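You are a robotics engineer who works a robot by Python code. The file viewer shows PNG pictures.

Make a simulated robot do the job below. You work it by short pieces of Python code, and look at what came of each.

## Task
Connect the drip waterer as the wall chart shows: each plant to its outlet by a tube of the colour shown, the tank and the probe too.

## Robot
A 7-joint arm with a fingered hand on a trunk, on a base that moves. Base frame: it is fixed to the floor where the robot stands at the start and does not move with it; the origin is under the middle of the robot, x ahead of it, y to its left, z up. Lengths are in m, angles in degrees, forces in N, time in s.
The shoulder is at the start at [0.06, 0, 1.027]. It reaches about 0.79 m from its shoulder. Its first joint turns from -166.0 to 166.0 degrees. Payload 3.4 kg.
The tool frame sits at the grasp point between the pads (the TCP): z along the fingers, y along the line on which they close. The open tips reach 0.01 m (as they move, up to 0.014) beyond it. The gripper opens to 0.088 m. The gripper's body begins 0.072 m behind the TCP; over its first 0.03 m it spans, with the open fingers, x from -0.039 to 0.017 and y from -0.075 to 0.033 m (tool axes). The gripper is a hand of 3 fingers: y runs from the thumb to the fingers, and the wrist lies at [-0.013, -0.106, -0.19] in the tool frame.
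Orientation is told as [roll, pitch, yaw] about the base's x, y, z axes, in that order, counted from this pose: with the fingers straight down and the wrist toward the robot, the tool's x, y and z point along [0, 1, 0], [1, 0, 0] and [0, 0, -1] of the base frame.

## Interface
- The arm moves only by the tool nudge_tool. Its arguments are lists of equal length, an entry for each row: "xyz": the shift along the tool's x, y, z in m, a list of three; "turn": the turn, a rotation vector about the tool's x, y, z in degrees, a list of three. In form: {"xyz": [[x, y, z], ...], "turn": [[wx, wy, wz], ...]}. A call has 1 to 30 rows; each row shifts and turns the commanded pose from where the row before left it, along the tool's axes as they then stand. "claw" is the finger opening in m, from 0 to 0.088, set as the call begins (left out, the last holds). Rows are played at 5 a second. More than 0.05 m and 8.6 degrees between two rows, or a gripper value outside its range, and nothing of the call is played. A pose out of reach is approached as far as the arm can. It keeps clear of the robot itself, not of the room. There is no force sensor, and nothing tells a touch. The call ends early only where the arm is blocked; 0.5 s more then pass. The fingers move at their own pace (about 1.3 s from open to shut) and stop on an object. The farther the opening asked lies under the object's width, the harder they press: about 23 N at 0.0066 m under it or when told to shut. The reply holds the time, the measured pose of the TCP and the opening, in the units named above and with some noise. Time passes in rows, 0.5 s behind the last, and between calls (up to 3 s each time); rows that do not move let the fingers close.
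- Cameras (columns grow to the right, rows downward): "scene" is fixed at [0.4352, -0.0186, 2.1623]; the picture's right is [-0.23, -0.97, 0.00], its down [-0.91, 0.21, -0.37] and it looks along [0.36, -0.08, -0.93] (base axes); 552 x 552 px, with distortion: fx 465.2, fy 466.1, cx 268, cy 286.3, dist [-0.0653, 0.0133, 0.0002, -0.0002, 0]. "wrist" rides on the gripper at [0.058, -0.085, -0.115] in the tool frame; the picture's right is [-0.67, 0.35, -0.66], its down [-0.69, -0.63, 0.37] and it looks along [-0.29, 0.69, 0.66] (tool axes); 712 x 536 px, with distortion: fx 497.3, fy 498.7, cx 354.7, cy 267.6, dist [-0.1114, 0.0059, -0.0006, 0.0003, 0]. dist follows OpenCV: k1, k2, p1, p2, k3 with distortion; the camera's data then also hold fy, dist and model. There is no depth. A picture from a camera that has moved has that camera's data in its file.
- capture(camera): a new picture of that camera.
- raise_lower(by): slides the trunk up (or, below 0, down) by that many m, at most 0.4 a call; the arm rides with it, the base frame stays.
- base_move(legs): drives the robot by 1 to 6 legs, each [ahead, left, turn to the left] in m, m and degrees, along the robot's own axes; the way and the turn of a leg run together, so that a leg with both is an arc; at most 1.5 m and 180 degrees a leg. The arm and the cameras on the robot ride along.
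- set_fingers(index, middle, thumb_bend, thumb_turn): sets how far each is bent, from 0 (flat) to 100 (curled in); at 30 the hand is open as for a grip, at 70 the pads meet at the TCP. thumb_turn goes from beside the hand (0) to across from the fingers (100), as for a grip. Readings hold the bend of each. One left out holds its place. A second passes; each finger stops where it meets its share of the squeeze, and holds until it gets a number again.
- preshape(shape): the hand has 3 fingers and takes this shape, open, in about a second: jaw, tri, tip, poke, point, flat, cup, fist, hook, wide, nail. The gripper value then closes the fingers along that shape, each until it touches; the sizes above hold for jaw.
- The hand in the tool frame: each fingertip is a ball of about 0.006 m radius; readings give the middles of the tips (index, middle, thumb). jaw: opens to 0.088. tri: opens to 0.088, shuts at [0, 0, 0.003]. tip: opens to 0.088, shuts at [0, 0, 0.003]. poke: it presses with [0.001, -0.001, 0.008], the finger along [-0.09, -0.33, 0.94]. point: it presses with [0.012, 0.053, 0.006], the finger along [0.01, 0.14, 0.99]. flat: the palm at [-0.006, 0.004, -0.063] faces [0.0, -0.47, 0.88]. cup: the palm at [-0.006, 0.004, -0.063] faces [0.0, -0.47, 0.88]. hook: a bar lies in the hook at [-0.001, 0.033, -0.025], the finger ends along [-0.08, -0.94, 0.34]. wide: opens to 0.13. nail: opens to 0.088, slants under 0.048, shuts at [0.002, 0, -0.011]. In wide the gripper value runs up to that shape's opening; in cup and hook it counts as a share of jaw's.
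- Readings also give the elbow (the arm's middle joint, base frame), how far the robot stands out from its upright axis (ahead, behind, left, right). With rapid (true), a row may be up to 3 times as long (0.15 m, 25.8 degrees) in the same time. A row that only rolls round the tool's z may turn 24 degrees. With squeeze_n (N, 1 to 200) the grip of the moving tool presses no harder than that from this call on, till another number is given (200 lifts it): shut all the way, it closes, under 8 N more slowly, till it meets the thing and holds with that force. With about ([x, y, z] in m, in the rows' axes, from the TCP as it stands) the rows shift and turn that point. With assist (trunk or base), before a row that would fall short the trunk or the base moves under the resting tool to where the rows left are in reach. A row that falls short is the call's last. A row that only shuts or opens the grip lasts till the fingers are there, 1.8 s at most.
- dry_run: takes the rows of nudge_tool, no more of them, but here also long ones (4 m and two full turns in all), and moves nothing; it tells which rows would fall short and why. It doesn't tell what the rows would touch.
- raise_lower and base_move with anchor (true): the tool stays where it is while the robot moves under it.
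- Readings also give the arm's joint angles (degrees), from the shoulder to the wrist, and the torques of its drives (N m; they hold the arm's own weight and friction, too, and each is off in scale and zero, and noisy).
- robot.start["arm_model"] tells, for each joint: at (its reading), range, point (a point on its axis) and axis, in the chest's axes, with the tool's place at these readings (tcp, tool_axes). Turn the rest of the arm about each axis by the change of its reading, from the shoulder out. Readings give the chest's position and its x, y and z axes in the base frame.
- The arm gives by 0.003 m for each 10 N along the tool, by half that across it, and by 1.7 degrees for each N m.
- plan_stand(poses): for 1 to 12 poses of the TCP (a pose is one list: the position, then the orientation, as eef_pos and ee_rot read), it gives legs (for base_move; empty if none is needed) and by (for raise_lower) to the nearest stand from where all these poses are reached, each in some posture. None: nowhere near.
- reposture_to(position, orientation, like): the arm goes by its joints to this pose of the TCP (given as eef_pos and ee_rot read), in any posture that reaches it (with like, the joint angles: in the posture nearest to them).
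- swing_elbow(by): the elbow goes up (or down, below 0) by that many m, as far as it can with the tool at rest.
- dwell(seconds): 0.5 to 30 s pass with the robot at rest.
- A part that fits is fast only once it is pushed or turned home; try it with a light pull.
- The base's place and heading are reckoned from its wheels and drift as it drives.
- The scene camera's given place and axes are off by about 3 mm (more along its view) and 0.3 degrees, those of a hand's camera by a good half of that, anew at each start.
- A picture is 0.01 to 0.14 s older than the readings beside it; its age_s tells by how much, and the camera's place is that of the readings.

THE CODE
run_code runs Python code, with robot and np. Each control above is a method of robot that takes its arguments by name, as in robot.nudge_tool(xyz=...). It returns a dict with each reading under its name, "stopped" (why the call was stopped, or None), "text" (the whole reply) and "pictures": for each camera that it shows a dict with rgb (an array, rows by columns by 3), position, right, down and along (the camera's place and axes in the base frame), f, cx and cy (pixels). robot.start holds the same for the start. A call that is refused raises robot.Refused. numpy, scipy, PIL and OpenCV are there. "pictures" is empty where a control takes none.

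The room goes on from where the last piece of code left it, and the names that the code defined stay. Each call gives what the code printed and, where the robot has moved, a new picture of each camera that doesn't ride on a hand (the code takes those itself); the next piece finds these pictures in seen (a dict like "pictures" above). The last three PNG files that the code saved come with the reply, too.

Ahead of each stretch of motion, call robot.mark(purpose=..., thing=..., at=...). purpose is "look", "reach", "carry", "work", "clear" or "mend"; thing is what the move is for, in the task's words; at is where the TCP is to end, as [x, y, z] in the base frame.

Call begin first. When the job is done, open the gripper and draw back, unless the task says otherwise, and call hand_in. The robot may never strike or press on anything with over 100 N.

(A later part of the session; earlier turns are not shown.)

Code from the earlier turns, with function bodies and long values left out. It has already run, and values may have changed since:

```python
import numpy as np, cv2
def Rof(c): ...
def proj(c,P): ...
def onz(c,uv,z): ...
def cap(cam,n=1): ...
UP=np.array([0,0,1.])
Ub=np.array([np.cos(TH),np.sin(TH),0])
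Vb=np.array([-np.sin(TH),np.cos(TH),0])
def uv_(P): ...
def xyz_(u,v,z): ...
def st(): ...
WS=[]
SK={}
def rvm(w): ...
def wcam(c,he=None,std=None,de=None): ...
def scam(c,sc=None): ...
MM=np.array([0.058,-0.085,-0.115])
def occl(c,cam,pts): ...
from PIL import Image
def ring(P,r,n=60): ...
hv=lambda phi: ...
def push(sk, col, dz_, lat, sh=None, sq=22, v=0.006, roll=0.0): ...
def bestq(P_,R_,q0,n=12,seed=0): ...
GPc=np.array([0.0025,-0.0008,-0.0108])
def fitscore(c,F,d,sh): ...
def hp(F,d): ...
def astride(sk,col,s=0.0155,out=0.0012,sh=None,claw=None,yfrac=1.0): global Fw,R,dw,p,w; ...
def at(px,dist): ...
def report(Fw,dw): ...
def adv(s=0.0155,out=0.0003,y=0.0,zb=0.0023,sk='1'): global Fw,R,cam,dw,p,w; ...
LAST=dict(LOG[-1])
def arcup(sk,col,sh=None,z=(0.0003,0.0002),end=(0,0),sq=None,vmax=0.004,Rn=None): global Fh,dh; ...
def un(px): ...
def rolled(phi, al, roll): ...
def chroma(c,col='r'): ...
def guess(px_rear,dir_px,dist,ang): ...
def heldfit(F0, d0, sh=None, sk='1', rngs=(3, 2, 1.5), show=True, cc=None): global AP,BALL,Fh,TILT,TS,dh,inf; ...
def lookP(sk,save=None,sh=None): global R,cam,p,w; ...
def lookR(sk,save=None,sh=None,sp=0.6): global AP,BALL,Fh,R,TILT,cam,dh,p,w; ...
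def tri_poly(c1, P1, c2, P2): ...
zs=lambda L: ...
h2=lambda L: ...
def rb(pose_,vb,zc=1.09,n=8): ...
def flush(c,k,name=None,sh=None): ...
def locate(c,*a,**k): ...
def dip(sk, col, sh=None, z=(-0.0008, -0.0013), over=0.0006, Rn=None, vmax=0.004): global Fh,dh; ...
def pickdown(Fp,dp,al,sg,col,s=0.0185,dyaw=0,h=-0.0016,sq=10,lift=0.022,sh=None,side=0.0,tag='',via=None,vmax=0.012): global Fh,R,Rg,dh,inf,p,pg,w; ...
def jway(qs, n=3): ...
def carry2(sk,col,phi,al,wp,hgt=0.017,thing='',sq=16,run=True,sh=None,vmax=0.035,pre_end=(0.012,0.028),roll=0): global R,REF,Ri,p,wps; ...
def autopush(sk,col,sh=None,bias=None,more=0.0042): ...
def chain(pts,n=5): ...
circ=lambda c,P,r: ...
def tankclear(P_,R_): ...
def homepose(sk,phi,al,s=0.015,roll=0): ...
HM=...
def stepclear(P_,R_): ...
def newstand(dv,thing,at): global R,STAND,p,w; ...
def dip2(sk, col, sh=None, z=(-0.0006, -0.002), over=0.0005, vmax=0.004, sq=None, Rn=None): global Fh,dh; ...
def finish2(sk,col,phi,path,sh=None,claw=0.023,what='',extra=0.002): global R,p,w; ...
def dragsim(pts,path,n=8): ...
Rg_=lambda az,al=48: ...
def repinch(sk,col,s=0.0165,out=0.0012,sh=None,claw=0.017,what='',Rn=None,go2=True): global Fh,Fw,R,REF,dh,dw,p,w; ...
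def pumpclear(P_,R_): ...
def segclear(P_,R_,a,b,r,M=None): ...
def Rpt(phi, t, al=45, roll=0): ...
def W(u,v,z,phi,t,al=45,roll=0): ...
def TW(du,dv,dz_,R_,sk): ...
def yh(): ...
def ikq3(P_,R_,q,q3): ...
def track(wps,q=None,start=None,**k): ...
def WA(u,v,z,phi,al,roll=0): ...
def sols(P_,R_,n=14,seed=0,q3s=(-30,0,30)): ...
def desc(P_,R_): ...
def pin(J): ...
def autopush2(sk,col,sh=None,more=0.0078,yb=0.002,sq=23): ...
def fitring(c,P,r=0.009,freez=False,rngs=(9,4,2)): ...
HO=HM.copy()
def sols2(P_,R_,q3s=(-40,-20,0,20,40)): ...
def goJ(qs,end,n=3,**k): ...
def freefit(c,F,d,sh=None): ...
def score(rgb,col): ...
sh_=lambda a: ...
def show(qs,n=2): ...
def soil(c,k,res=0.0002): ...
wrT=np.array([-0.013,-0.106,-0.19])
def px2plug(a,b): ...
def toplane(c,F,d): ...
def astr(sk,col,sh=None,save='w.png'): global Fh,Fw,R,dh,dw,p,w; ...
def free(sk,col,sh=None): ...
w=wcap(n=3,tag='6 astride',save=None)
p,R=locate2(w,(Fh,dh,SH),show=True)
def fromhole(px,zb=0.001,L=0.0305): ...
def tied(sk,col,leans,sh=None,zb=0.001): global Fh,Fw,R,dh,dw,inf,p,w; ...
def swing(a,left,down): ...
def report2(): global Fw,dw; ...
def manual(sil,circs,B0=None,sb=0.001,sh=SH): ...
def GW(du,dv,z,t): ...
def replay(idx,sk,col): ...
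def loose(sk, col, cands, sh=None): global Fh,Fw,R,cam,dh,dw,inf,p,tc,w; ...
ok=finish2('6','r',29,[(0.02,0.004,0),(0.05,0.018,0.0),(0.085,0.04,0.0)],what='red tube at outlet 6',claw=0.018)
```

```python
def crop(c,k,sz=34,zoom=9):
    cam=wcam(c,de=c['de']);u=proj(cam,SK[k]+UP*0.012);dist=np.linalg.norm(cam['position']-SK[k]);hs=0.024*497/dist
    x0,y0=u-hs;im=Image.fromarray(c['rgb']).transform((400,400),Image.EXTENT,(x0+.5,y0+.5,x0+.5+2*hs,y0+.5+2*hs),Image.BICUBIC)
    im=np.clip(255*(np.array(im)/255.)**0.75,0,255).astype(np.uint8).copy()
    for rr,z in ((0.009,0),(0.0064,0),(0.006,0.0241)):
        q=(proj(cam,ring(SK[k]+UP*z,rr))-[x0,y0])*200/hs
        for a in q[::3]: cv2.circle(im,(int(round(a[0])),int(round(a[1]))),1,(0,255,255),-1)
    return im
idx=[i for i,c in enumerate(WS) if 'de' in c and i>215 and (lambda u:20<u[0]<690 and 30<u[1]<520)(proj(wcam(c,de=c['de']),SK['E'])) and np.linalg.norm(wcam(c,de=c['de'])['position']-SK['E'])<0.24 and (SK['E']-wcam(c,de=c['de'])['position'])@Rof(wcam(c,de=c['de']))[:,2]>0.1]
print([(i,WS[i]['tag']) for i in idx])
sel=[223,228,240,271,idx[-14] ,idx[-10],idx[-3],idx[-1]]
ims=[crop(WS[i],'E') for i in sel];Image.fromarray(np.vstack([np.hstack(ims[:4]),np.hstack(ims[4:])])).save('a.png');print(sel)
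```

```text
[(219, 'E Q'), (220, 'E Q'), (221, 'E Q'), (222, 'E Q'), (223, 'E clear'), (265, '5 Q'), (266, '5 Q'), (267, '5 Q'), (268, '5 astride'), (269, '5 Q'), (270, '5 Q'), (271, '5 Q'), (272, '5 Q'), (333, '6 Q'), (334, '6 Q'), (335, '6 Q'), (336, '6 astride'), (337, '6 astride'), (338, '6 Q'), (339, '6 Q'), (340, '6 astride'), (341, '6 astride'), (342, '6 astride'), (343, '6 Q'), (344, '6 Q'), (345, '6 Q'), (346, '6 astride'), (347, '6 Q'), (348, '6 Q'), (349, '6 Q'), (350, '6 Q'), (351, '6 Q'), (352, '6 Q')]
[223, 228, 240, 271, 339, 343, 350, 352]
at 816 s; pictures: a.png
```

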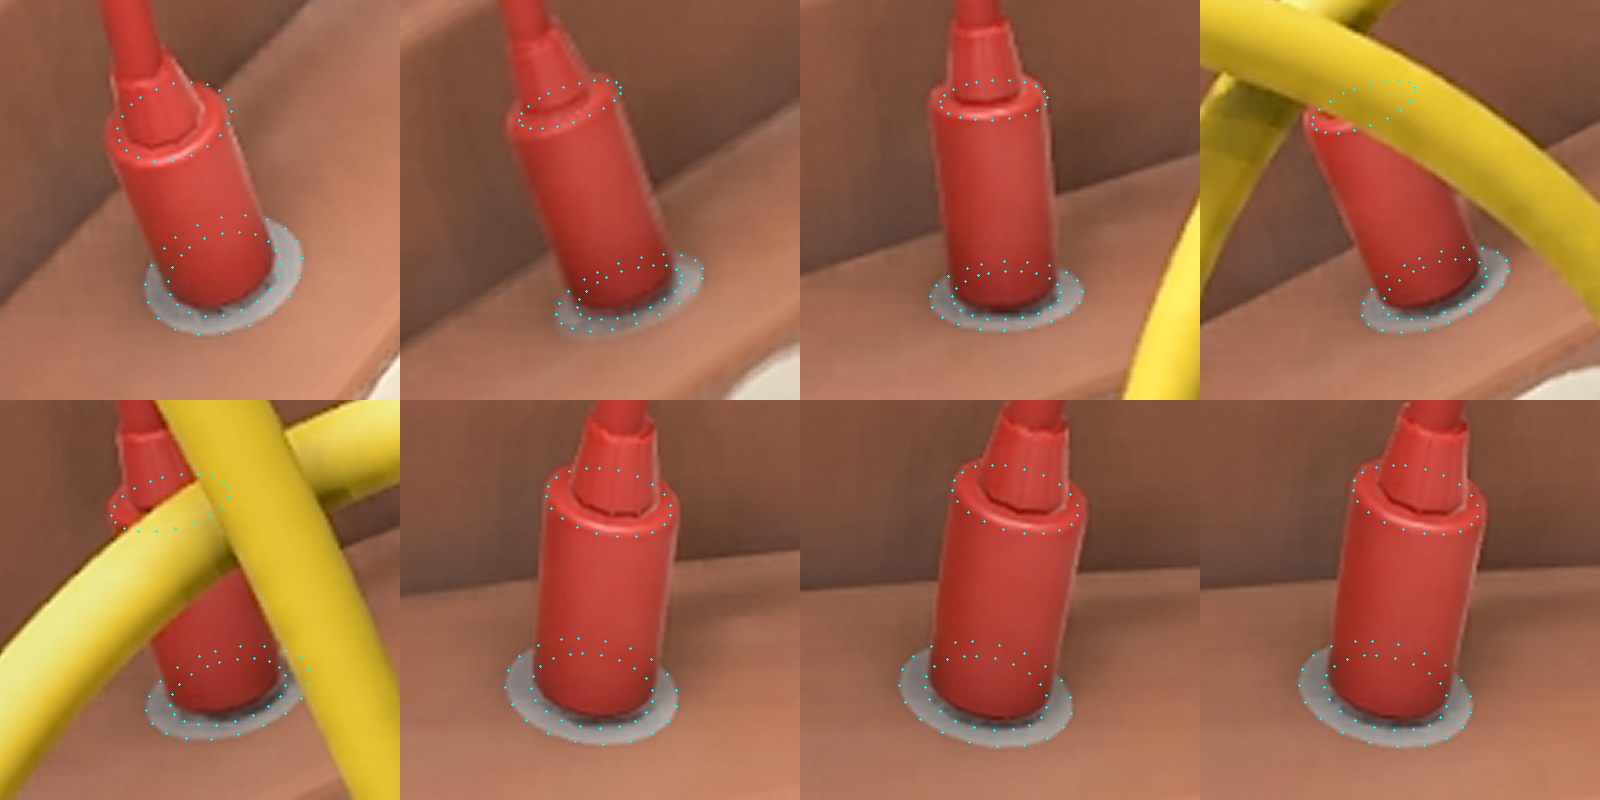

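```python
replay(range(219,223),'E','r');replay([322,323,324,325,326],'H','r')
sel=[('F',343),('F',352),('H',327),('6',353),('5',352),('4',352),('A',261),('C',286)]
ims=[crop(WS[i],k) for k,i in sel];Image.fromarray(np.vstack([np.hstack(ims[:4]),np.hstack(ims[4:])])).save('a.png')
```

```text
219 E Q al 44 dy -0.05 s -16.1 out 2.7 ball [ 2.6  0.8 15. ] lean [ 1.2 -2.3] tcp z 27.7
220 E Q al 45 dy -0.04 s -15.2 out 2.2 ball [ 0.   0.6 -0.1] lean [-1.1 -0.2] tcp z 11.5
221 E Q al 45 dy -0.02 s -14.8 out 2.5 ball [-0.2  0.7 -5.5] lean [-0.9  0.9] tcp z 5.8
222 E Q al 44 dy -0.01 s -15.3 out 2.6 ball [-0.1  0.6 -5.6] lean [0.1 1.2] tcp z 6.2
322 H Q al 60 dy -0.06 s -17.4 out 0.7 ball [2.6 0.5 9.8] lean [-2.8 -6.6] tcp z 22.9
323 H Q al 63 dy -0.10 s -17.0 out 0.9 ball [-0.9  0.8  0.4] lean [-1.5 -3.7] tcp z 13.3
324 H Q al 62 dy -0.08 s -16.5 out 1.3 ball [-0.6  1.2 -7. ] lean [-1.6 -1.9] tcp z 5.5
325 H Q al 62 dy -0.07 s -16.3 out 1.3 ball [-0.5  1.  -6.9] lean [-1.9 -1.6] tcp z 5.4
326 H Q al 63 dy -0.06 s -17.5 out 1.4 ball [-0.1  0.4 -7.4] lean [-1.9 -1.1] tcp z 5.8
at 816 s; pictures: a.png
```

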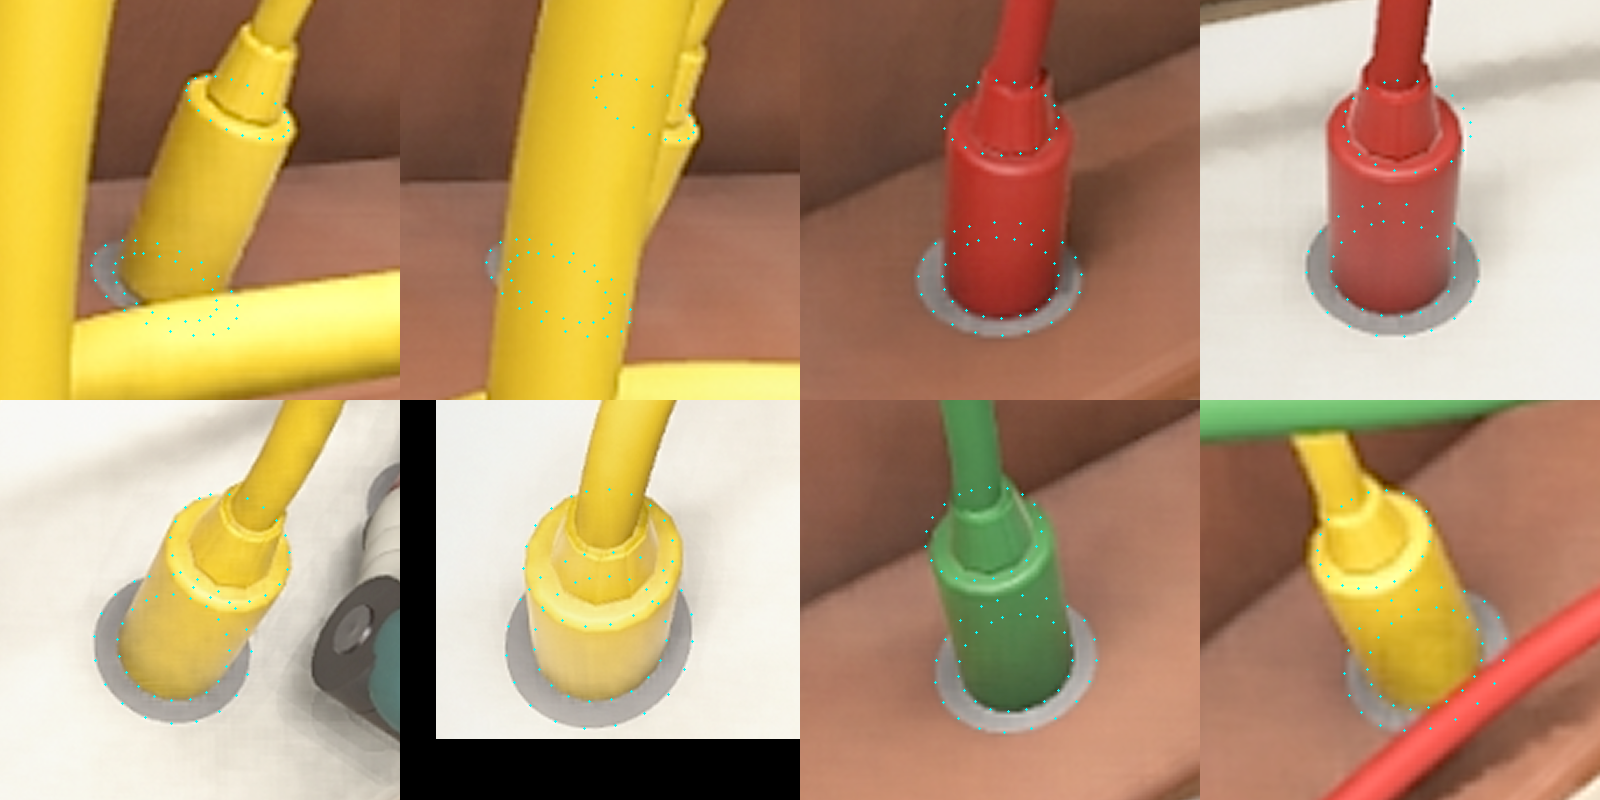

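```python
print([(i,c.get('tag')) for i,c in enumerate(WS[:216]) if c.get('tag','')[:2] in ('B ','D ','F ','1 ','2 ')])
def views(k,after,n=4,maxd=0.26):
    out=[]
    for i,c in enumerate(WS):
        if i<after or 'de' not in c or 'tips' not in c: continue
        cam=wcam(c,de=c['de']);v=SK[k]-cam['position'];d=np.linalg.norm(v)
        if d>maxd or v@Rof(cam)[:,2]<0.6*d: continue
        u=proj(cam,np.array([SK[k],SK[k]+UP*0.024]))
        if not (u[:,0].min()>25 and u[:,0].max()<690 and u[:,1].min()>20 and u[:,1].max()<515): continue
        if occl(c,cam,proj(cam,ring(SK[k],0.01))).any(): continue
        out.append((d/np.sqrt(1-(v[2]/d)**2),i))
    out.sort();return [i for _,i in out[:n]]
for k in 'F':
    print(k,views(k,101,12))
ims=[crop(WS[i],'F') for i in views('F',101,40)[::5]][:8];Image.fromarray(np.vstack([np.hstack(ims[:4]),np.hstack(ims[4:8])])).save('a.png')
```

```text
[(7, 'D hover'), (8, 'D near'), (9, 'D in'), (10, 'D near2'), (23, 'D hoverP'), (44, '2 clear'), (49, 'D M'), (50, 'D M'), (51, 'D M'), (52, 'D M'), (53, 'D rel'), (54, 'D neck'), (55, 'D neck'), (56, 'D neck'), (57, 'D rel2'), (58, 'D pinch2'), (59, 'D M'), (60, 'D M'), (61, 'D M'), (62, 'D M'), (63, 'D clear'), (69, 'D P'), (70, 'D Q'), (71, 'D Q'), (74, '2 hoverM'), (77, '2 hoverM'), (78, '2 pinch'), (79, '2 Q'), (80, '2 Q'), (81, '2 Q'), (82, 'D Q'), (83, 'D Q'), (84, 'D Q'), (85, 'D Q'), (86, 'D clear'), (89, 'F Q'), (90, 'F Q'), (91, 'F Q'), (92, 'F Q'), (93, 'F Q'), (94, 'F Q'), (95, 'F Q'), (96, 'F rel'), (97, 'F pre'), (98, 'F Q'), (99, 'F Q'), (100, 'F Q'), (101, 'F clear'), (105, '2 Q'), (106, '2 Q'), (107, '2 Q'), (108, '2 Q'), (109, '2 Q'), (110, '2 Q'), (111, '2 clear'), (116, 'B Q'), (117, 'B Q'), (118, 'B again'), (119, 'B Q'), (120, 'B after enter'), (126, 'B Q'), (127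, 'B Q'), (128, 'B Q'), (129, 'B tube'), (130, 'B Q'), (131, 'B Q'), (132, 'B caged'), (133, 'B reopen'), (134, 'B astride'), (135, 'B astride2'), (136, 'B Q'), (137, 'B Q'), (138, 'B Q'), (139, 'B astride3'), (140, 'B astride4'), (141, 'B Q'), (142, 'B astride5'), (143, 'B astride6'), (144, 'B astride7'), (145, 'B astride8'), (146, 'B Q'), (147, 'B Q'), (148, 'B Q'), (149, 'B Q'), (150, 'B astride9'), (151, 'B Q'), (152, 'B Q'), (153, 'B Q'), (154, 'B clear'), (157, '1 Q'), (158, '1 Q'), (159, '1 Q'), (160, '1 Q'), (161, '1 Q'), (162, '1 slipped'), (163, '1 astride'), (164, '1 astride'), (165, '1 astride'), (166, '1 again'), (167, '1 mid88'), (168, '1 mid88b'), (170, '1 mid86'), (171, '1 mid86b'), (172, '1 astride fw'), (173, '1 adv'), (174, '1 adv'), (175, '1 Q'), (176, '1 Q'), (177, '1 Q'), (178, '1 Q'), (179, '1 Q'), (180, '1 Q'), (181, '1 Q'), (183, '1 reopen'), (184, '1 astride fw2'), (185, '1 adv'), (186, '1 Q'), (187, '1 Q'), (188, '1 Q'), (189, '1 Q'), (190, '1 Q'), (191, '1 Q'), (192, '1 Q'), (193, '1 Q'), (194, '1 Q'), (195, '1 Q'), (197, '1 caged'), (199, '1 caged2'), (200, '1 caged3'), (202, '1 uncaged'), (203, '1 Q'), (205, '1 loose'), (206, '1 Q'), (207, '1 P'), (208, '1 P'), (209, '1 P'), (210, '1 P'), (211, '1 Q'), (212, '1 Q'), (213, '1 Q'), (214, '1 Q'), (215, '1 clear')]
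F [101, 351, 350, 352, 349, 221, 345, 222, 344, 220, 343, 342]
Traceback (most recent call last):
  File "code502", line 15, in <module>
    ims=[crop(WS[i],'F') for i in views('F',101,40)[::5]][:8];Image.fromarray(np.vstack([np.hstack(ims[:4]),np.hstack(ims[4:8])])).save('a.png')
                                                                              ~~~~~~~~~^^^^^^^^^^^^^^^^^^^^^^^^^^^^^^^^^^^^^^^^^^
ValueError: all the input array dimensions except for the concatenation axis must match exactly, but along dimension 1, the array at index 0 has size 1600 and the array at index 1 has size 400
at 816 s; pictures: none, as the robot has not moved
```

```python
def sheet(sel,name,cols=4):
    ims=[]
    for k,i in sel:
        im=crop(WS[i],k);cv2.putText(im,'%s %d'%(k,i),(5,25),0,0.8,(255,255,255),2);ims.append(im)
    while len(ims)%cols: ims.append(np.zeros_like(ims[0]))
    Image.fromarray(np.vstack([np.hstack(ims[j:j+cols]) for j in range(0,len(ims),cols)])).save(name)
sheet([('F',i) for i in (101,221,223,339,341,344,346,348)],'a.png')
sel=[]
for k,a in (('B',154),('D',86),('1',215),('2',111),('3',233),('IN',306)):
    v=views(k,a,20);print(k,v);sel+=[(k,v[0]),(k,max(v))]
sheet(sel,'b.png')
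replay([98,99,100],'F','y');replay([83,84,85],'D','g');replay([151,152,153],'B','r');replay([108,109,110],'2','g');replay([212,213,214],'1','r')
```

```text
B [261, 154]
D [200, 240, 241, 239, 186, 175, 185, 174, 199, 173, 184, 203, 202, 231, 172, 109, 232, 238, 110, 205]
1 [215, 216, 304, 303, 305, 302, 301, 300, 290, 299]
2 [155, 213, 214, 212, 240, 239, 186, 173, 175, 185, 174, 241, 203, 202, 184, 172, 193, 162, 164, 161]
3 [242, 243, 233]
IN []
Traceback (most recent call last):
  File "code503", line 10, in <module>
    v=views(k,a,20);print(k,v);sel+=[(k,v[0]),(k,max(v))]
                                        ~^^^
IndexError: list index out of range
at 816 s; pictures: a.png
```

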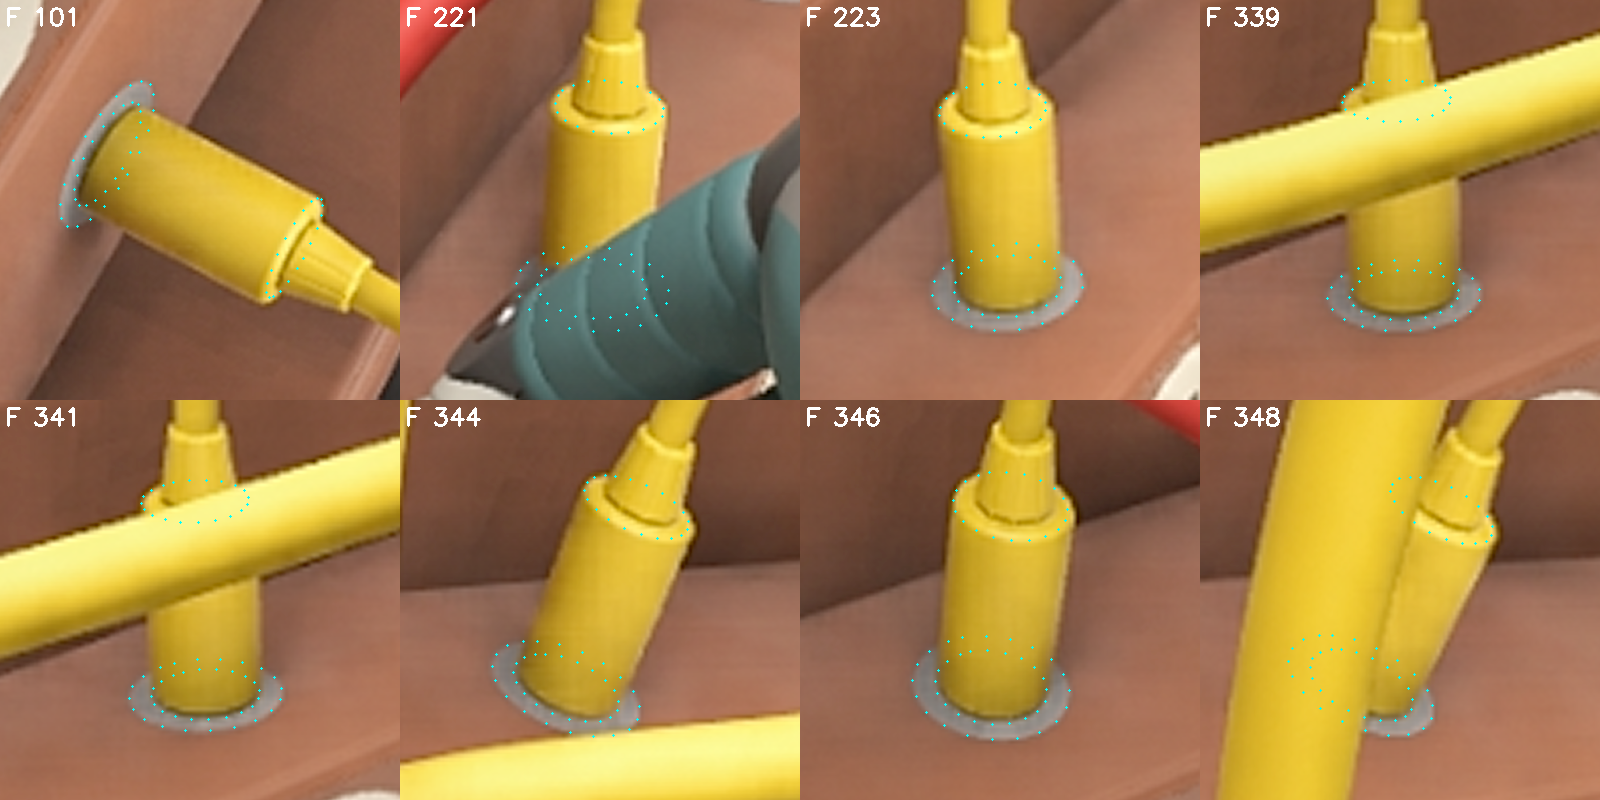

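```python
sel=[('B',154),('B',261),('D',200),('D',240),('1',215),('1',304),('2',155),('2',240),('3',242),('IN',306),('IN',307),('T',316)]
sheet(sel,'b.png')
for a in (([98,99,100],'F','y'),([83,84,85],'D','g'),([151,152,153],'B','r'),([108,109,110],'2','g'),([212,213,214],'1','r'),([313,314,315],'T','b'),([258,259,260],'A','g'),([283,284,285],'C','y')):
    try: replay(*a)
    except Exception as e: print(e)
```

```text
98 F Q al 52 dy -0.17 s -18.4 out 0.2 ball [ 22.8 -14.9  24.6] lean [-60.4  28.7] tcp z 18.0
99 F Q al 13 dy -0.11 s -16.2 out 3.3 ball [18.2 -8.3 29.4] lean [-38.2  19.5] tcp z 11.3
100 F Q al -32 dy -0.27 s -14.2 out -0.9 ball [-0.5 -5.8 36.8] lean [ 5.5 14.4] tcp z 13.5
83 D Q al 47 dy -0.08 s -18.5 out 1.2 ball [-0.5 -0.5  0.8] lean [ 1.9 -0.1] tcp z 17.5
84 D Q al 49 dy -0.06 s -18.3 out 1.5 ball [-0.9  0.2 -6.9] lean [-1.  -0.2] tcp z 7.1
85 D Q al 47 dy -0.07 s -17.7 out 0.9 ball [-1.3  0.4 -6.3] lean [1.1 0. ] tcp z 9.1
151 B Q al 37 dy 0.01 s -17.6 out -1.8 ball [-0.4  0.1 -1.3] lean [5.6 0.5] tcp z 12.5
152 B Q al 43 dy -0.06 s -16.3 out -2.7 ball [ 0.1  0.2 -6.3] lean [-0.1 -3. ] tcp z 5.7
153 B Q al 44 dy -0.04 s -17.0 out -2.8 ball [ 0.2  0.1 -6.3] lean [-1.7 -1.8] tcp z 6.8
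108 2 Q al 37 dy -0.14 s -13.7 out 2.1 ball [-0.2 -0.2 -2.8] lean [ 1.6 -7.2] tcp z 5.7
109 2 Q al 38 dy -0.10 s -12.0 out 1.6 ball [ 0.1 -0.3 -6.5] lean [-1.1 -2.3] tcp z 1.5
110 2 Q al 38 dy -0.06 s -13.3 out 2.4 ball [ 0.6 -0.3 -7.3] lean [-1.  0.] tcp z 3.1
212 1 Q al 32 dy -0.12 s -16.6 out 0.2 ball [-0.   0.9 -2.9] lean [-5.  -2.4] tcp z 12.3
213 1 Q al 30 dy -0.12 s -16.6 out 0.6 ball [ 0.1  0.9 -5.8] lean [-2.3 -1.4] tcp z 8.6
214 1 Q al 30 dy -0.08 s -16.6 out 0.3 ball [ 0.1  1.1 -5.7] lean [-1.5  0.5] tcp z 9.5
313 T Q al 39 dy -0.02 s -14.6 out 0.0 ball [ 0.3 -0.6 -7.4] lean [ 0.6 -0.2] tcp z 3.6
314 T Q al 39 dy -0.02 s -14.4 out -0.0 ball [ 0.3 -0.5 -7.4] lean [ 0.3 -0.5] tcp z 3.5
315 T Q al 40 dy -0.01 s -14.6 out -0.5 ball [ 0.3 -0.6 -7.2] lean [ 0.2 -0.5] tcp z 4.2
258 A Q al 51 dy -0.09 s -15.2 out -1.6 ball [ 0.4  0.1 -6.9] lean [-1.1 -3.8] tcp z 3.7
259 A Q al 51 dy -0.09 s -15.2 out -1.6 ball [ 0.3  0.1 -7.2] lean [-0.5 -3.3] tcp z 3.3
260 A Q al 52 dy -0.04 s -14.6 out -2.0 ball [-0.3  0.5 -6.2] lean [-2.7 -1.2] tcp z 4.7
283 C Q al 41 dy 0.01 s -17.2 out 5.7 ball [ 0.1 -1.1 -8.1] lean [3.2 2.7] tcp z 6.2
284 C Q al 43 dy 0.00 s -16.8 out 5.8 ball [-0.3 -0.4 -7.7] lean [1.5 1.5] tcp z 6.1
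285 C Q al 42 dy -0.01 s -17.5 out 6.0 ball [-0.1 -0.8 -7.9] lean [3.2 1.2] tcp z 6.6
at 816 s; pictures: b.png
```

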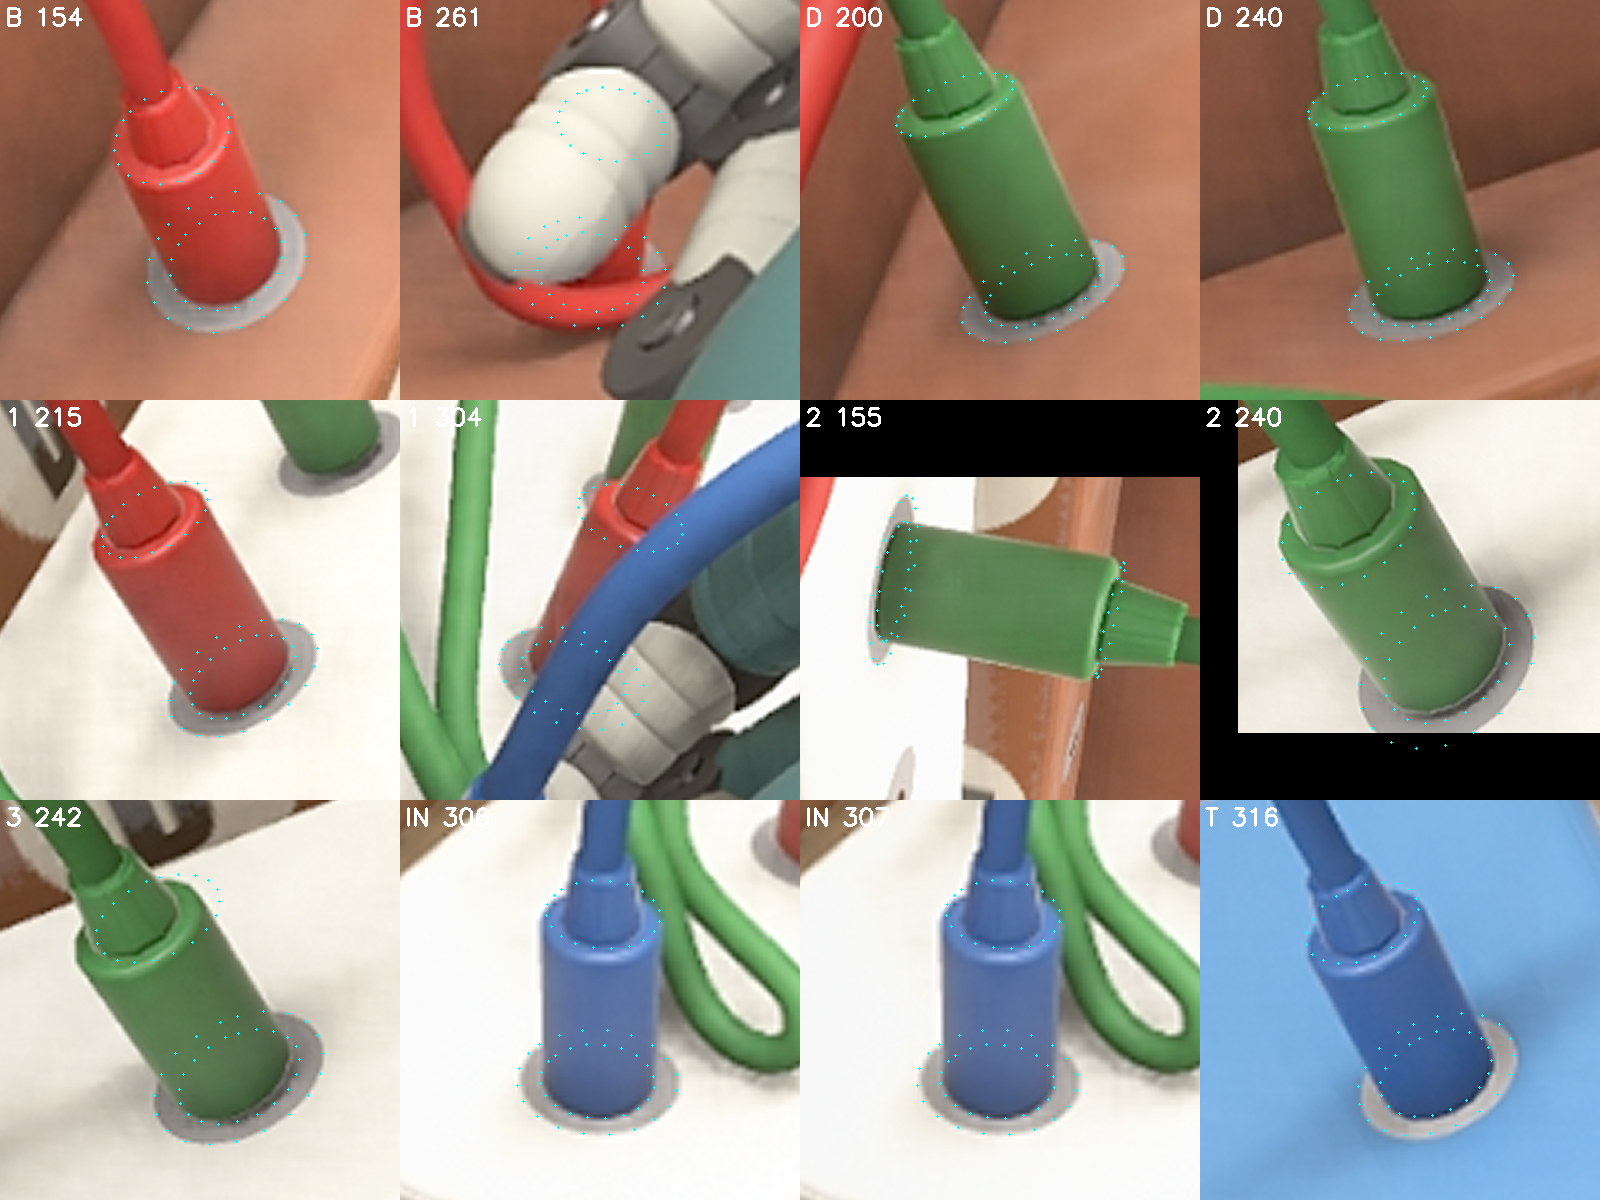

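```python
S=scam(cap('scene',6))
x0,y0,k_=180,185,7
im=Image.fromarray(S['rgb']).crop((x0,y0,x0+200,y0+130)).resize((200*k_,130*k_),Image.BICUBIC);im=np.array(im)
for x in range(x0,x0+200,10): cv2.line(im,(int((x-x0+.5)*k_),0),(int((x-x0+.5)*k_),8),(0,255,255),1);cv2.putText(im,str(x),(int((x-x0+.5)*k_)-12,20),0,0.4,(0,255,255),1)
for y_ in range(y0+5,y0+130,10): cv2.line(im,(0,int((y_-y0+.5)*k_)),(8,int((y_-y0+.5)*k_)),(0,255,255),1);cv2.putText(im,str(y_),(10,int((y_-y0+.5)*k_)+4),0,0.4,(0,255,255),1)
Image.fromarray(im).save('a.png')
for nm in ('Y0','RED','GRN','GA','TK','PP','WK'):
    v=globals()[nm];print(nm,np.shape(v) if not isinstance(v,dict) else list(v))
Image.fromarray(WS[273]['rgb']).resize((1424,1072),Image.BICUBIC).save('b.png')
```

```text
Y0 (6, 2)
RED (9, 3)
GRN (18, 3)
GA (15, 3)
TK (4, 2)
Traceback (most recent call last):
  File "code505", line 8, in <module>
    v=globals()[nm];print(nm,np.shape(v) if not isinstance(v,dict) else list(v))
                             ~~~~~~~~^^^
ValueError: setting an array element with a sequence. The requested array has an inhomogeneous shape after 3 dimensions. The detected shape was (23, 2, 3) + inhomogeneous part.
at 816 s; pictures: a.png
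```

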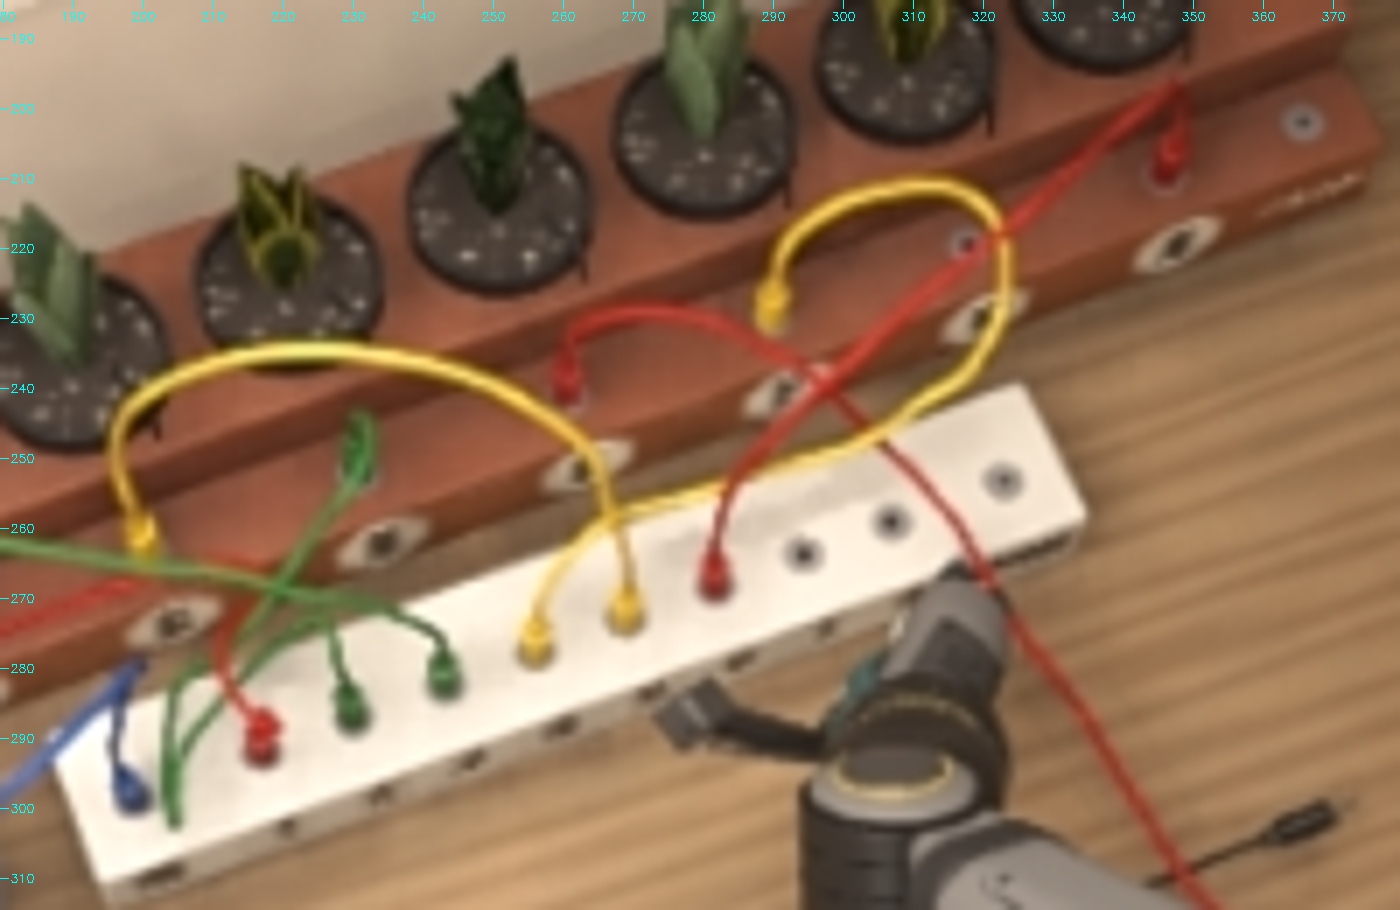

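```python
sp=lambda L:np.array(L,float)/7+[180-.43,185-.43]
sC5=sp([(626,595),(620,550),(608,500),(595,455),(545,412),(460,375),(380,353),(300,350),(210,368),(135,405),(117,450),(130,500),(140,525)])
sF4=sp([(535,630),(545,590),(580,545),(620,515),(720,490),(830,455),(900,418),(960,378),(998,325),(1005,260),(985,205),(930,185),(850,195),(790,235),(775,280)])
sH6=sp([(714,555),(722,510),(740,470),(790,415),(860,345),(940,280),(1020,215),(1100,145),(1170,90),(1182,110),(1172,140)])
sE=sp([(567,355),(585,325),(640,311),(720,322),(790,360),(850,412),(920,475),(970,545),(1020,630),(1100,730),(1190,880)])
c2=wcam(WS[352],de=WS[352]['de']);c3=wcam(WS[353],de=WS[353]['de']);hp_=lambda L:np.array(L,float)/2-0.25
T3={}
for nm,s_,c_,L in (('C5',sC5,c2,[(525,700),(590,590),(630,420),(660,220),(690,0)]),('F4',sF4,c2,[(160,850),(175,750),(240,620),(350,490),(480,375),(610,300),(750,285),(950,282),(1140,282),(1200,230),(1243,170),(1240,80)]),('F4b',sF4,c3,[(0,188),(150,190),(330,190),(500,200),(620,195),(700,160),(770,130),(800,60),(808,0)]),('H6',sH6,c3,[(208,460),(212,380),(235,260),(290,150),(350,70),(420,0)]),('E',sE,c3,[(345,0),(430,70),(490,140),(530,220),(580,300),(640,370),(700,460),(725,540)])):
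    X_,D_=tri_poly(S,s_,c_,hp_(L));T3[nm]=np.array([uv_(x) for x in X_]);print(nm);print(np.c_[T3[nm].round(3),(D_*1e3).round(1)])
```

```text
C5
[[ 0.908 -0.302  0.954  0.4  ]
 [ 0.906 -0.3    0.977  0.2  ]
 [ 0.911 -0.3    0.994  0.2  ]
 [ 0.916 -0.299  1.01   0.4  ]
 [ 0.921 -0.299  1.024  0.3  ]]
F4
[[ 0.895 -0.257  0.991  2.7  ]
 [ 0.888 -0.255  1.017  2.3  ]
 [ 0.883 -0.254  1.03   2.1  ]
 [ 0.88  -0.253  1.037  1.8  ]
 [ 0.879 -0.253  1.039  1.5  ]
 [ 0.878 -0.253  1.041  1.2  ]
 [ 0.878 -0.253  1.042  0.7  ]
 [ 0.877 -0.253  1.042  0.1  ]
 [ 0.876 -0.253  1.043  0.4  ]
 [ 0.876 -0.253  1.043  0.3  ]
 [ 0.876 -0.253  1.044  0.2  ]
 [ 0.876 -0.253  1.044  0.1  ]]
F4b
[[ 0.918 -0.315  1.     0.2  ]
 [ 0.915 -0.332  1.     0.3  ]
 [ 0.911 -0.356  1.001  0.5  ]
 [ 0.912 -0.387  0.997  0.1  ]
 [ 0.917 -0.418  0.993  0.1  ]
 [ 0.917 -0.435  1.001  0.2  ]
 [ 0.924 -0.46   1.003  1.   ]
 [ 0.936 -0.475  1.013  0.1  ]
 [ 0.945 -0.48   1.023  0.2  ]]
H6
[[ 0.907 -0.341  0.954  0.2  ]
 [ 0.901 -0.337  0.978  0.1  ]
 [ 0.903 -0.34   0.997  0.1  ]
 [ 0.911 -0.349  1.008  0.2  ]
 [ 0.916 -0.358  1.017  0.2  ]
 [ 0.917 -0.367  1.027  0.2  ]]
E
[[ 0.968 -0.385  1.001  0.6  ]
 [ 0.953 -0.396  0.996  0.3  ]
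 [ 0.94  -0.404  0.989  0.5  ]
 [ 0.932 -0.413  0.976  0.2  ]
 [ 0.921 -0.424  0.963  0.2  ]
 [ 0.905 -0.433  0.956  0.3  ]
 [ 0.885 -0.44   0.946  0.6  ]
 [ 0.872 -0.446  0.931  0.2  ]]
at 816 s; pictures: none, as the robot has not moved
```

```python
def lift(px,zs): return np.array([uv_(onz(S,np.array([a]),z)[0]) for a,z in zip(px,zs)])
TU={}
TU['C5']=np.vstack([T3['C5'],lift(sC5[3:],[1.045,1.075,1.10,1.11,1.11,1.09,1.05,1.01,0.975,0.96])])
TU['H6']=np.vstack([T3['H6'],lift(sH6[4:],[1.05,1.07,1.075,1.06,1.025,0.985,0.96])])
TU['F4']=np.vstack([[[0.908,-0.262,0.954],[0.91,-0.268,0.98],[0.918,-0.29,0.998]],T3['F4b'],lift(sF4[9:],[1.03,1.03,1.02,1.005,0.985,0.96])])
TU['E']=np.vstack([lift(sE[1:4],[0.98,0.998,1.005]),T3['E']])
for k in TU: print(k,TU[k].round(3).tolist())
def dense(P_,n=8): return np.vstack([P_[i]+np.outer(np.linspace(0,1,n,endpoint=False),P_[i+1]-P_[i]) for i in range(len(P_)-1)])
BU=np.c_[Ub,Vb,UP]
def tubeclear(P_,R_,M=None,T_=None):
    M=HM if M is None else M;X=(P_+M[:,:3]@R_.T)@BU-(xyz_(0,0,0)@BU);out={}
    for k,L in (T_ or TU).items():
        D_=np.linalg.norm(X[:,None]-dense(L)[None],axis=2)-M[:,3:4]-0.003;out[k]=round(float(D_.min())*1e3)
    return out
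def plantclear(P_,R_,M=None):
    M=HM if M is None else M;X=(P_+M[:,:3]@R_.T)@BU-(xyz_(0,0,0)@BU);c=1
    for k in 'CDEFGH':
        o=uv_(SK[k])+[0.078,0,0];r=np.linalg.norm(X[:,:2]-o[:2],axis=1)
        c=min(c,(np.hypot(np.maximum(r-0.036,0),np.maximum(X[:,2]-0.981,0))-M[:,3]).min(),(np.hypot(np.maximum(r-0.028,0),np.maximum(X[:,2]-1.13,0))-M[:,3]).min())
    return round(c*1e3)
Rd=np.c_[Vb,Ub,-UP]
def Rdown(psi,tau,sig): return rvm(UP*np.radians(psi))@Rd@rvm(np.array([1.,0,0])*np.radians(tau))@rvm(np.array([0,1.,0])*np.radians(sig))
print(uv_(Rdown(0,15,0)@[-0.013,-0.106,-0.19]),uv_(Rdown(0,0,15)@[-0.013,-0.106,-0.19]))
res=[]
for psi in range(-30,61,10):
  for tau in range(-25,26,5):
    for sig in range(-30,31,10):
        R_=Rdown(psi,tau,sig);P_=SK['E']+UP*0.030-R_@GPc;t_=tubeclear(P_,R_);W_=uv_(P_+R_@wrT)
        res.append((min(t_['C5'],t_['H6'],t_['F4']),round(stepclear(P_,R_)*1e3),plantclear(P_,R_),psi,tau,sig,t_,np.hypot(W_[0]-0.305,W_[1]+0.434).round(3)))
res=[r for r in res if r[1]>=2 and r[2]>=4];res.sort(key=lambda a:-a[0])
for r in res[:25]: print(r)
```

```text
C5 [[0.908, -0.302, 0.954], [0.906, -0.3, 0.977], [0.911, -0.3, 0.994], [0.916, -0.299, 1.01], [0.921, -0.299, 1.024], [0.926, -0.296, 1.045], [0.936, -0.28, 1.075], [0.95, -0.253, 1.1], [0.964, -0.228, 1.11], [0.976, -0.201, 1.11], [0.993, -0.17, 1.09], [1.01, -0.141, 1.05], [1.015, -0.13, 1.01], [1.01, -0.129, 0.975], [1.006, -0.129, 0.96]]
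H6 [[0.907, -0.341, 0.954], [0.901, -0.337, 0.978], [0.903, -0.34, 0.997], [0.911, -0.349, 1.008], [0.916, -0.358, 1.017], [0.917, -0.367, 1.027], [0.928, -0.407, 1.05], [0.933, -0.441, 1.07], [0.944, -0.48, 1.075], [0.968, -0.528, 1.06], [0.998, -0.579, 1.025], [1.008, -0.597, 0.985], [1.008, -0.597, 0.96]]
F4 [[0.908, -0.262, 0.954], [0.91, -0.268, 0.98], [0.918, -0.29, 0.998], [0.918, -0.315, 1.0], [0.915, -0.332, 1.0], [0.911, -0.356, 1.001], [0.912, -0.387, 0.997], [0.917, -0.418, 0.993], [0.917, -0.435, 1.001], [0.924, -0.46, 1.003], [0.936, -0.475, 1.013], [0.945, -0.48, 1.023], [0.95, -0.482, 1.03], [0.975, -0.485, 1.03], [0.997, -0.472, 1.02], [1.013, -0.444, 1.005], [1.015, -0.42, 0.985], [1.01, -0.412, 0.96]]
E [[1.011, -0.327, 0.98], [1.0, -0.346, 0.998], [0.979, -0.372, 1.005], [0.968, -0.385, 1.001], [0.953, -0.396, 0.996], [0.94, -0.404, 0.989], [0.932, -0.413, 0.976], [0.921, -0.424, 0.963], [0.905, -0.433, 0.956], [0.885, -0.44, 0.946], [0.872, -0.446, 0.931]]
[-0.0532 -0.013   0.211 ] [-0.106  -0.0617  0.1802]
(31, 2, 10, 60, 5, 0, {'C5': 53, 'H6': 31, 'F4': 59, 'E': -12}, np.float64(0.673))
(28, 3, 15, 60, 5, -10, {'C5': 45, 'H6': 28, 'F4': 49, 'E': -5}, np.float64(0.646))
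(27, 3, 6, -30, -25, -30, {'C5': 27, 'H6': 74, 'F4': 35, 'E': -2}, np.float64(0.655))
(27, 4, 18, 60, 5, -20, {'C5': 27, 'H6': 27, 'F4': 40, 'E': 1}, np.float64(0.621))
(24, 3, 18, 60, 10, -20, {'C5': 24, 'H6': 33, 'F4': 45, 'E': 1}, np.float64(0.631))
(23, 5, 19, 60, 0, -20, {'C5': 30, 'H6': 23, 'F4': 34, 'E': 0}, np.float64(0.612))
(23, 2, 6, 60, 0, 10, {'C5': 70, 'H6': 23, 'F4': 52, 'E': -10}, np.float64(0.691))
(21, 3, 11, 60, 0, 0, {'C5': 59, 'H6': 21, 'F4': 53, 'E': -12}, np.float64(0.664))
(20, 4, 15, 60, 0, -10, {'C5': 47, 'H6': 20, 'F4': 42, 'E': -6}, np.float64(0.638))
(19, 2, 9, 50, -5, 0, {'C5': 50, 'H6': 19, 'F4': 45, 'E': -9}, np.float64(0.638))
(17, 2, 12, 50, -5, -10, {'C5': 41, 'H6': 17, 'F4': 39, 'E': -2}, np.float64(0.614))
(15, 3, 16, 50, -5, -20, {'C5': 22, 'H6': 15, 'F4': 35, 'E': 1}, np.float64(0.593))
(15, 5, 15, 60, -5, -10, {'C5': 48, 'H6': 15, 'F4': 36, 'E': -7}, np.float64(0.629))
(14, 3, 6, -20, -25, -30, {'C5': 14, 'H6': 68, 'F4': 21, 'E': -1}, np.float64(0.625))
(14, 6, 23, 60, 0, -30, {'C5': 14, 'H6': 15, 'F4': 30, 'E': 5}, np.float64(0.588))
(12, 6, 19, 60, -5, -20, {'C5': 32, 'H6': 12, 'F4': 29, 'E': 0}, np.float64(0.604))
(12, 5, 12, 60, -5, 0, {'C5': 63, 'H6': 12, 'F4': 46, 'E': -15}, np.float64(0.656))
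(12, 4, 8, 60, -5, 10, {'C5': 75, 'H6': 12, 'F4': 43, 'E': -10}, np.float64(0.683))
(10, 5, 22, 60, 5, -30, {'C5': 10, 'H6': 25, 'F4': 34, 'E': 6}, np.float64(0.597))
(9, 4, 9, -30, -25, -20, {'C5': 9, 'H6': 69, 'F4': 24, 'E': -4}, np.float64(0.629))
(8, 2, 15, 40, -10, -20, {'C5': 12, 'H6': 8, 'F4': 25, 'E': -1}, np.float64(0.574))
(8, 4, 22, 60, 10, -30, {'C5': 8, 'H6': 33, 'F4': 37, 'E': 6}, np.float64(0.606))
(7, 2, 11, 40, -10, -10, {'C5': 31, 'H6': 7, 'F4': 34, 'E': -4}, np.float64(0.591))
(6, 4, 13, 50, -10, -10, {'C5': 42, 'H6': 6, 'F4': 33, 'E': -3}, np.float64(0.605))
(6, 7, 23, 60, -5, -30, {'C5': 17, 'H6': 6, 'F4': 26, 'E': 3}, np.float64(0.58))
at 816 s; pictures: none, as the robot has not moved
```

```python
res=[]
for psi in range(-120,91,10):
  for tau in range(-40,26,5):
    for sig in range(-50,41,5):
        R_=Rdown(psi,tau,sig);P_=SK['E']+UP*0.029-R_@GPc;W_=uv_(P_+R_@wrT);rc=np.hypot(W_[0]-0.305,W_[1]+0.434)
        if rc>0.585 or stepclear(P_,R_)<0.002: continue
        t_=tubeclear(P_,R_);res.append((min(t_['C5'],t_['H6'],t_['F4']),round(stepclear(P_,R_)*1e3),plantclear(P_,R_),psi,tau,sig,t_,float(rc.round(3))))
res=[r for r in res if r[2]>=4];res.sort(key=lambda a:-a[0])
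for r in res[:14]: print(r)
print([r for r in res if r[3]<-20][:6])
for a in ((50,-5,-25),(40,-10,-20)):
    R_=Rdown(*a);P_=SK['E']+UP*0.029-R_@GPc;print(a,uv_(P_+R_@MM),uv_(P_+R_@wrT));bestq(P_,R_,np.array(LAST['joint angles']),n=30)
print(LAST['chest position'],LAST['trunk travel left (down, up)'])
```

```text
(12, 2, 17, 50, -5, -25, {'C5': 13, 'H6': 12, 'F4': 29, 'E': 2}, 0.583)
(7, 11, 31, 70, 5, -40, {'C5': 7, 'H6': 9, 'F4': 24, 'E': 7}, 0.578)
(6, 6, 25, 60, 0, -35, {'C5': 6, 'H6': 11, 'F4': 24, 'E': 6}, 0.577)
(6, 10, 29, 70, 0, -35, {'C5': 16, 'H6': 6, 'F4': 23, 'E': 5}, 0.584)
(6, 16, 37, 90, 20, -50, {'C5': 7, 'H6': 6, 'F4': 11, 'E': -1}, 0.579)
(5, 3, 19, 50, -5, -30, {'C5': 5, 'H6': 10, 'F4': 23, 'E': 3}, 0.573)
(5, 6, 23, 60, -5, -30, {'C5': 17, 'H6': 5, 'F4': 25, 'E': 3}, 0.58)
(5, 14, 35, 80, 10, -45, {'C5': 9, 'H6': 5, 'F4': 18, 'E': 4}, 0.578)
(3, 4, 17, 50, -10, -20, {'C5': 25, 'H6': 3, 'F4': 27, 'E': -1}, 0.583)
(3, 14, 35, 80, 15, -45, {'C5': 3, 'H6': 13, 'F4': 19, 'E': 3}, 0.582)
(2, 11, 32, 70, 5, -45, {'C5': 2, 'H6': 5, 'F4': 16, 'E': 10}, 0.567)
(1, 4, 21, 50, -10, -30, {'C5': 9, 'H6': 1, 'F4': 16, 'E': 2}, 0.564)
(1, 4, 19, 50, -10, -25, {'C5': 17, 'H6': 1, 'F4': 21, 'E': 0}, 0.573)
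(1, 7, 25, 60, -5, -35, {'C5': 10, 'H6': 1, 'F4': 18, 'E': 5}, 0.569)
[(-1, 9, 32, -70, 25, 40, {'C5': -1, 'H6': 7, 'F4': 19, 'E': -7}, 0.58), (-1, 6, 18, -30, -35, -5, {'C5': 3, 'H6': 40, 'F4': -1, 'E': -7}, 0.579), (-2, 7, 21, -40, -35, 5, {'C5': 1, 'H6': 40, 'F4': -2, 'E': -9}, 0.58), (-3, 9, 30, -60, -30, 25, {'C5': -3, 'H6': 40, 'F4': -2, 'E': -2}, 0.583), (-3, 8, 25, -50, -30, 15, {'C5': -3, 'H6': 39, 'F4': 0, 'E': -8}, 0.583), (-3, 6, 19, -40, -30, 5, {'C5': -3, 'H6': 40, 'F4': 2, 'E': -9}, 0.584)]
(50, -5, -25) [ 0.8779 -0.3253  1.0225] [ 0.8839 -0.3689  1.1183]
(40, -10, -20) [ 0.8776 -0.3118  1.0222] [ 0.8755 -0.3672  1.1119]
169 27 [-11  72 -11  29  32  32 -54]
170 27 [-14  73 -25  29  49  34 -59]
170 27 [-10  72  -9  29  31  32 -54]
174 27 [-17  74 -35  29  61  36 -61]
[0.3191, -0.3862, 1.0855] [-0.559, 0.031]
at 816 s; pictures: none, as the robot has not moved
```

```python
res=[]
for phi in range(5,40,5):
  for al in range(40,66,5):
    for ro in range(-40,-9,5):
        R_=rolled(phi,al,ro);P_=SK['E']+UP*0.026-R_@GPc;W_=uv_(P_+R_@wrT);rc=np.linalg.norm(W_-[0.305,-0.434,1.1])
        if rc>0.583 or stepclear(P_,R_)<0.002: continue
        t_=tubeclear(P_,R_,HO);res.append((min(t_['C5'],t_['H6'],t_['F4']),round(stepclear(P_,R_)*1e3),plantclear(P_,R_),phi,al,ro,t_,float(rc.round(3)),uv_(P_+R_@MM).round(3)))
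res.sort(key=lambda a:-a[0])
for r in res[:12]: print(r)
```

```text
(-1, 5, 31, 25, 50, -25, {'C5': 5, 'H6': -1, 'F4': 15, 'E': -11}, 0.579, array([ 0.974, -0.302,  1.096]))
(-2, 13, 34, 10, 40, -40, {'C5': -2, 'H6': -2, 'F4': 2, 'E': 10}, 0.565, array([ 0.966, -0.33 ,  1.094]))
(-2, 9, 32, 20, 50, -25, {'C5': -2, 'H6': 5, 'F4': 16, 'E': -7}, 0.581, array([ 0.976, -0.299,  1.096]))
(-2, 5, 31, 25, 50, -20, {'C5': -2, 'H6': 3, 'F4': 14, 'E': -8}, 0.576, array([ 0.969, -0.291,  1.093]))
(-2, 3, 29, 30, 45, -15, {'C5': -1, 'H6': -2, 'F4': 6, 'E': -6}, 0.559, array([ 0.952, -0.289,  1.087]))
(-3, 13, 34, 10, 45, -40, {'C5': 3, 'H6': -3, 'F4': 11, 'E': 5}, 0.575, array([ 0.976, -0.331,  1.097]))
(-3, 13, 34, 10, 45, -25, {'C5': -3, 'H6': 12, 'F4': 9, 'E': 4}, 0.576, array([ 0.969, -0.295,  1.094]))
(-3, 12, 33, 15, 45, -35, {'C5': 2, 'H6': -3, 'F4': 12, 'E': 0}, 0.574, array([ 0.974, -0.322,  1.097]))
(-3, 12, 32, 20, 40, -40, {'C5': 13, 'H6': -3, 'F4': 5, 'E': 1}, 0.566, array([ 0.969, -0.338,  1.094]))
(-3, 10, 32, 20, 45, -25, {'C5': -3, 'H6': 1, 'F4': 11, 'E': -2}, 0.569, array([ 0.966, -0.302,  1.094]))
(-3, 8, 31, 25, 40, -20, {'C5': -3, 'H6': -2, 'F4': 2, 'E': 0}, 0.554, array([ 0.95 , -0.298,  1.088]))
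(-3, 7, 31, 25, 45, -20, {'C5': -3, 'H6': -1, 'F4': 9, 'E': -4}, 0.565, array([ 0.96 , -0.295,  1.091]))
at 816 s; pictures: none, as the robot has not moved
```

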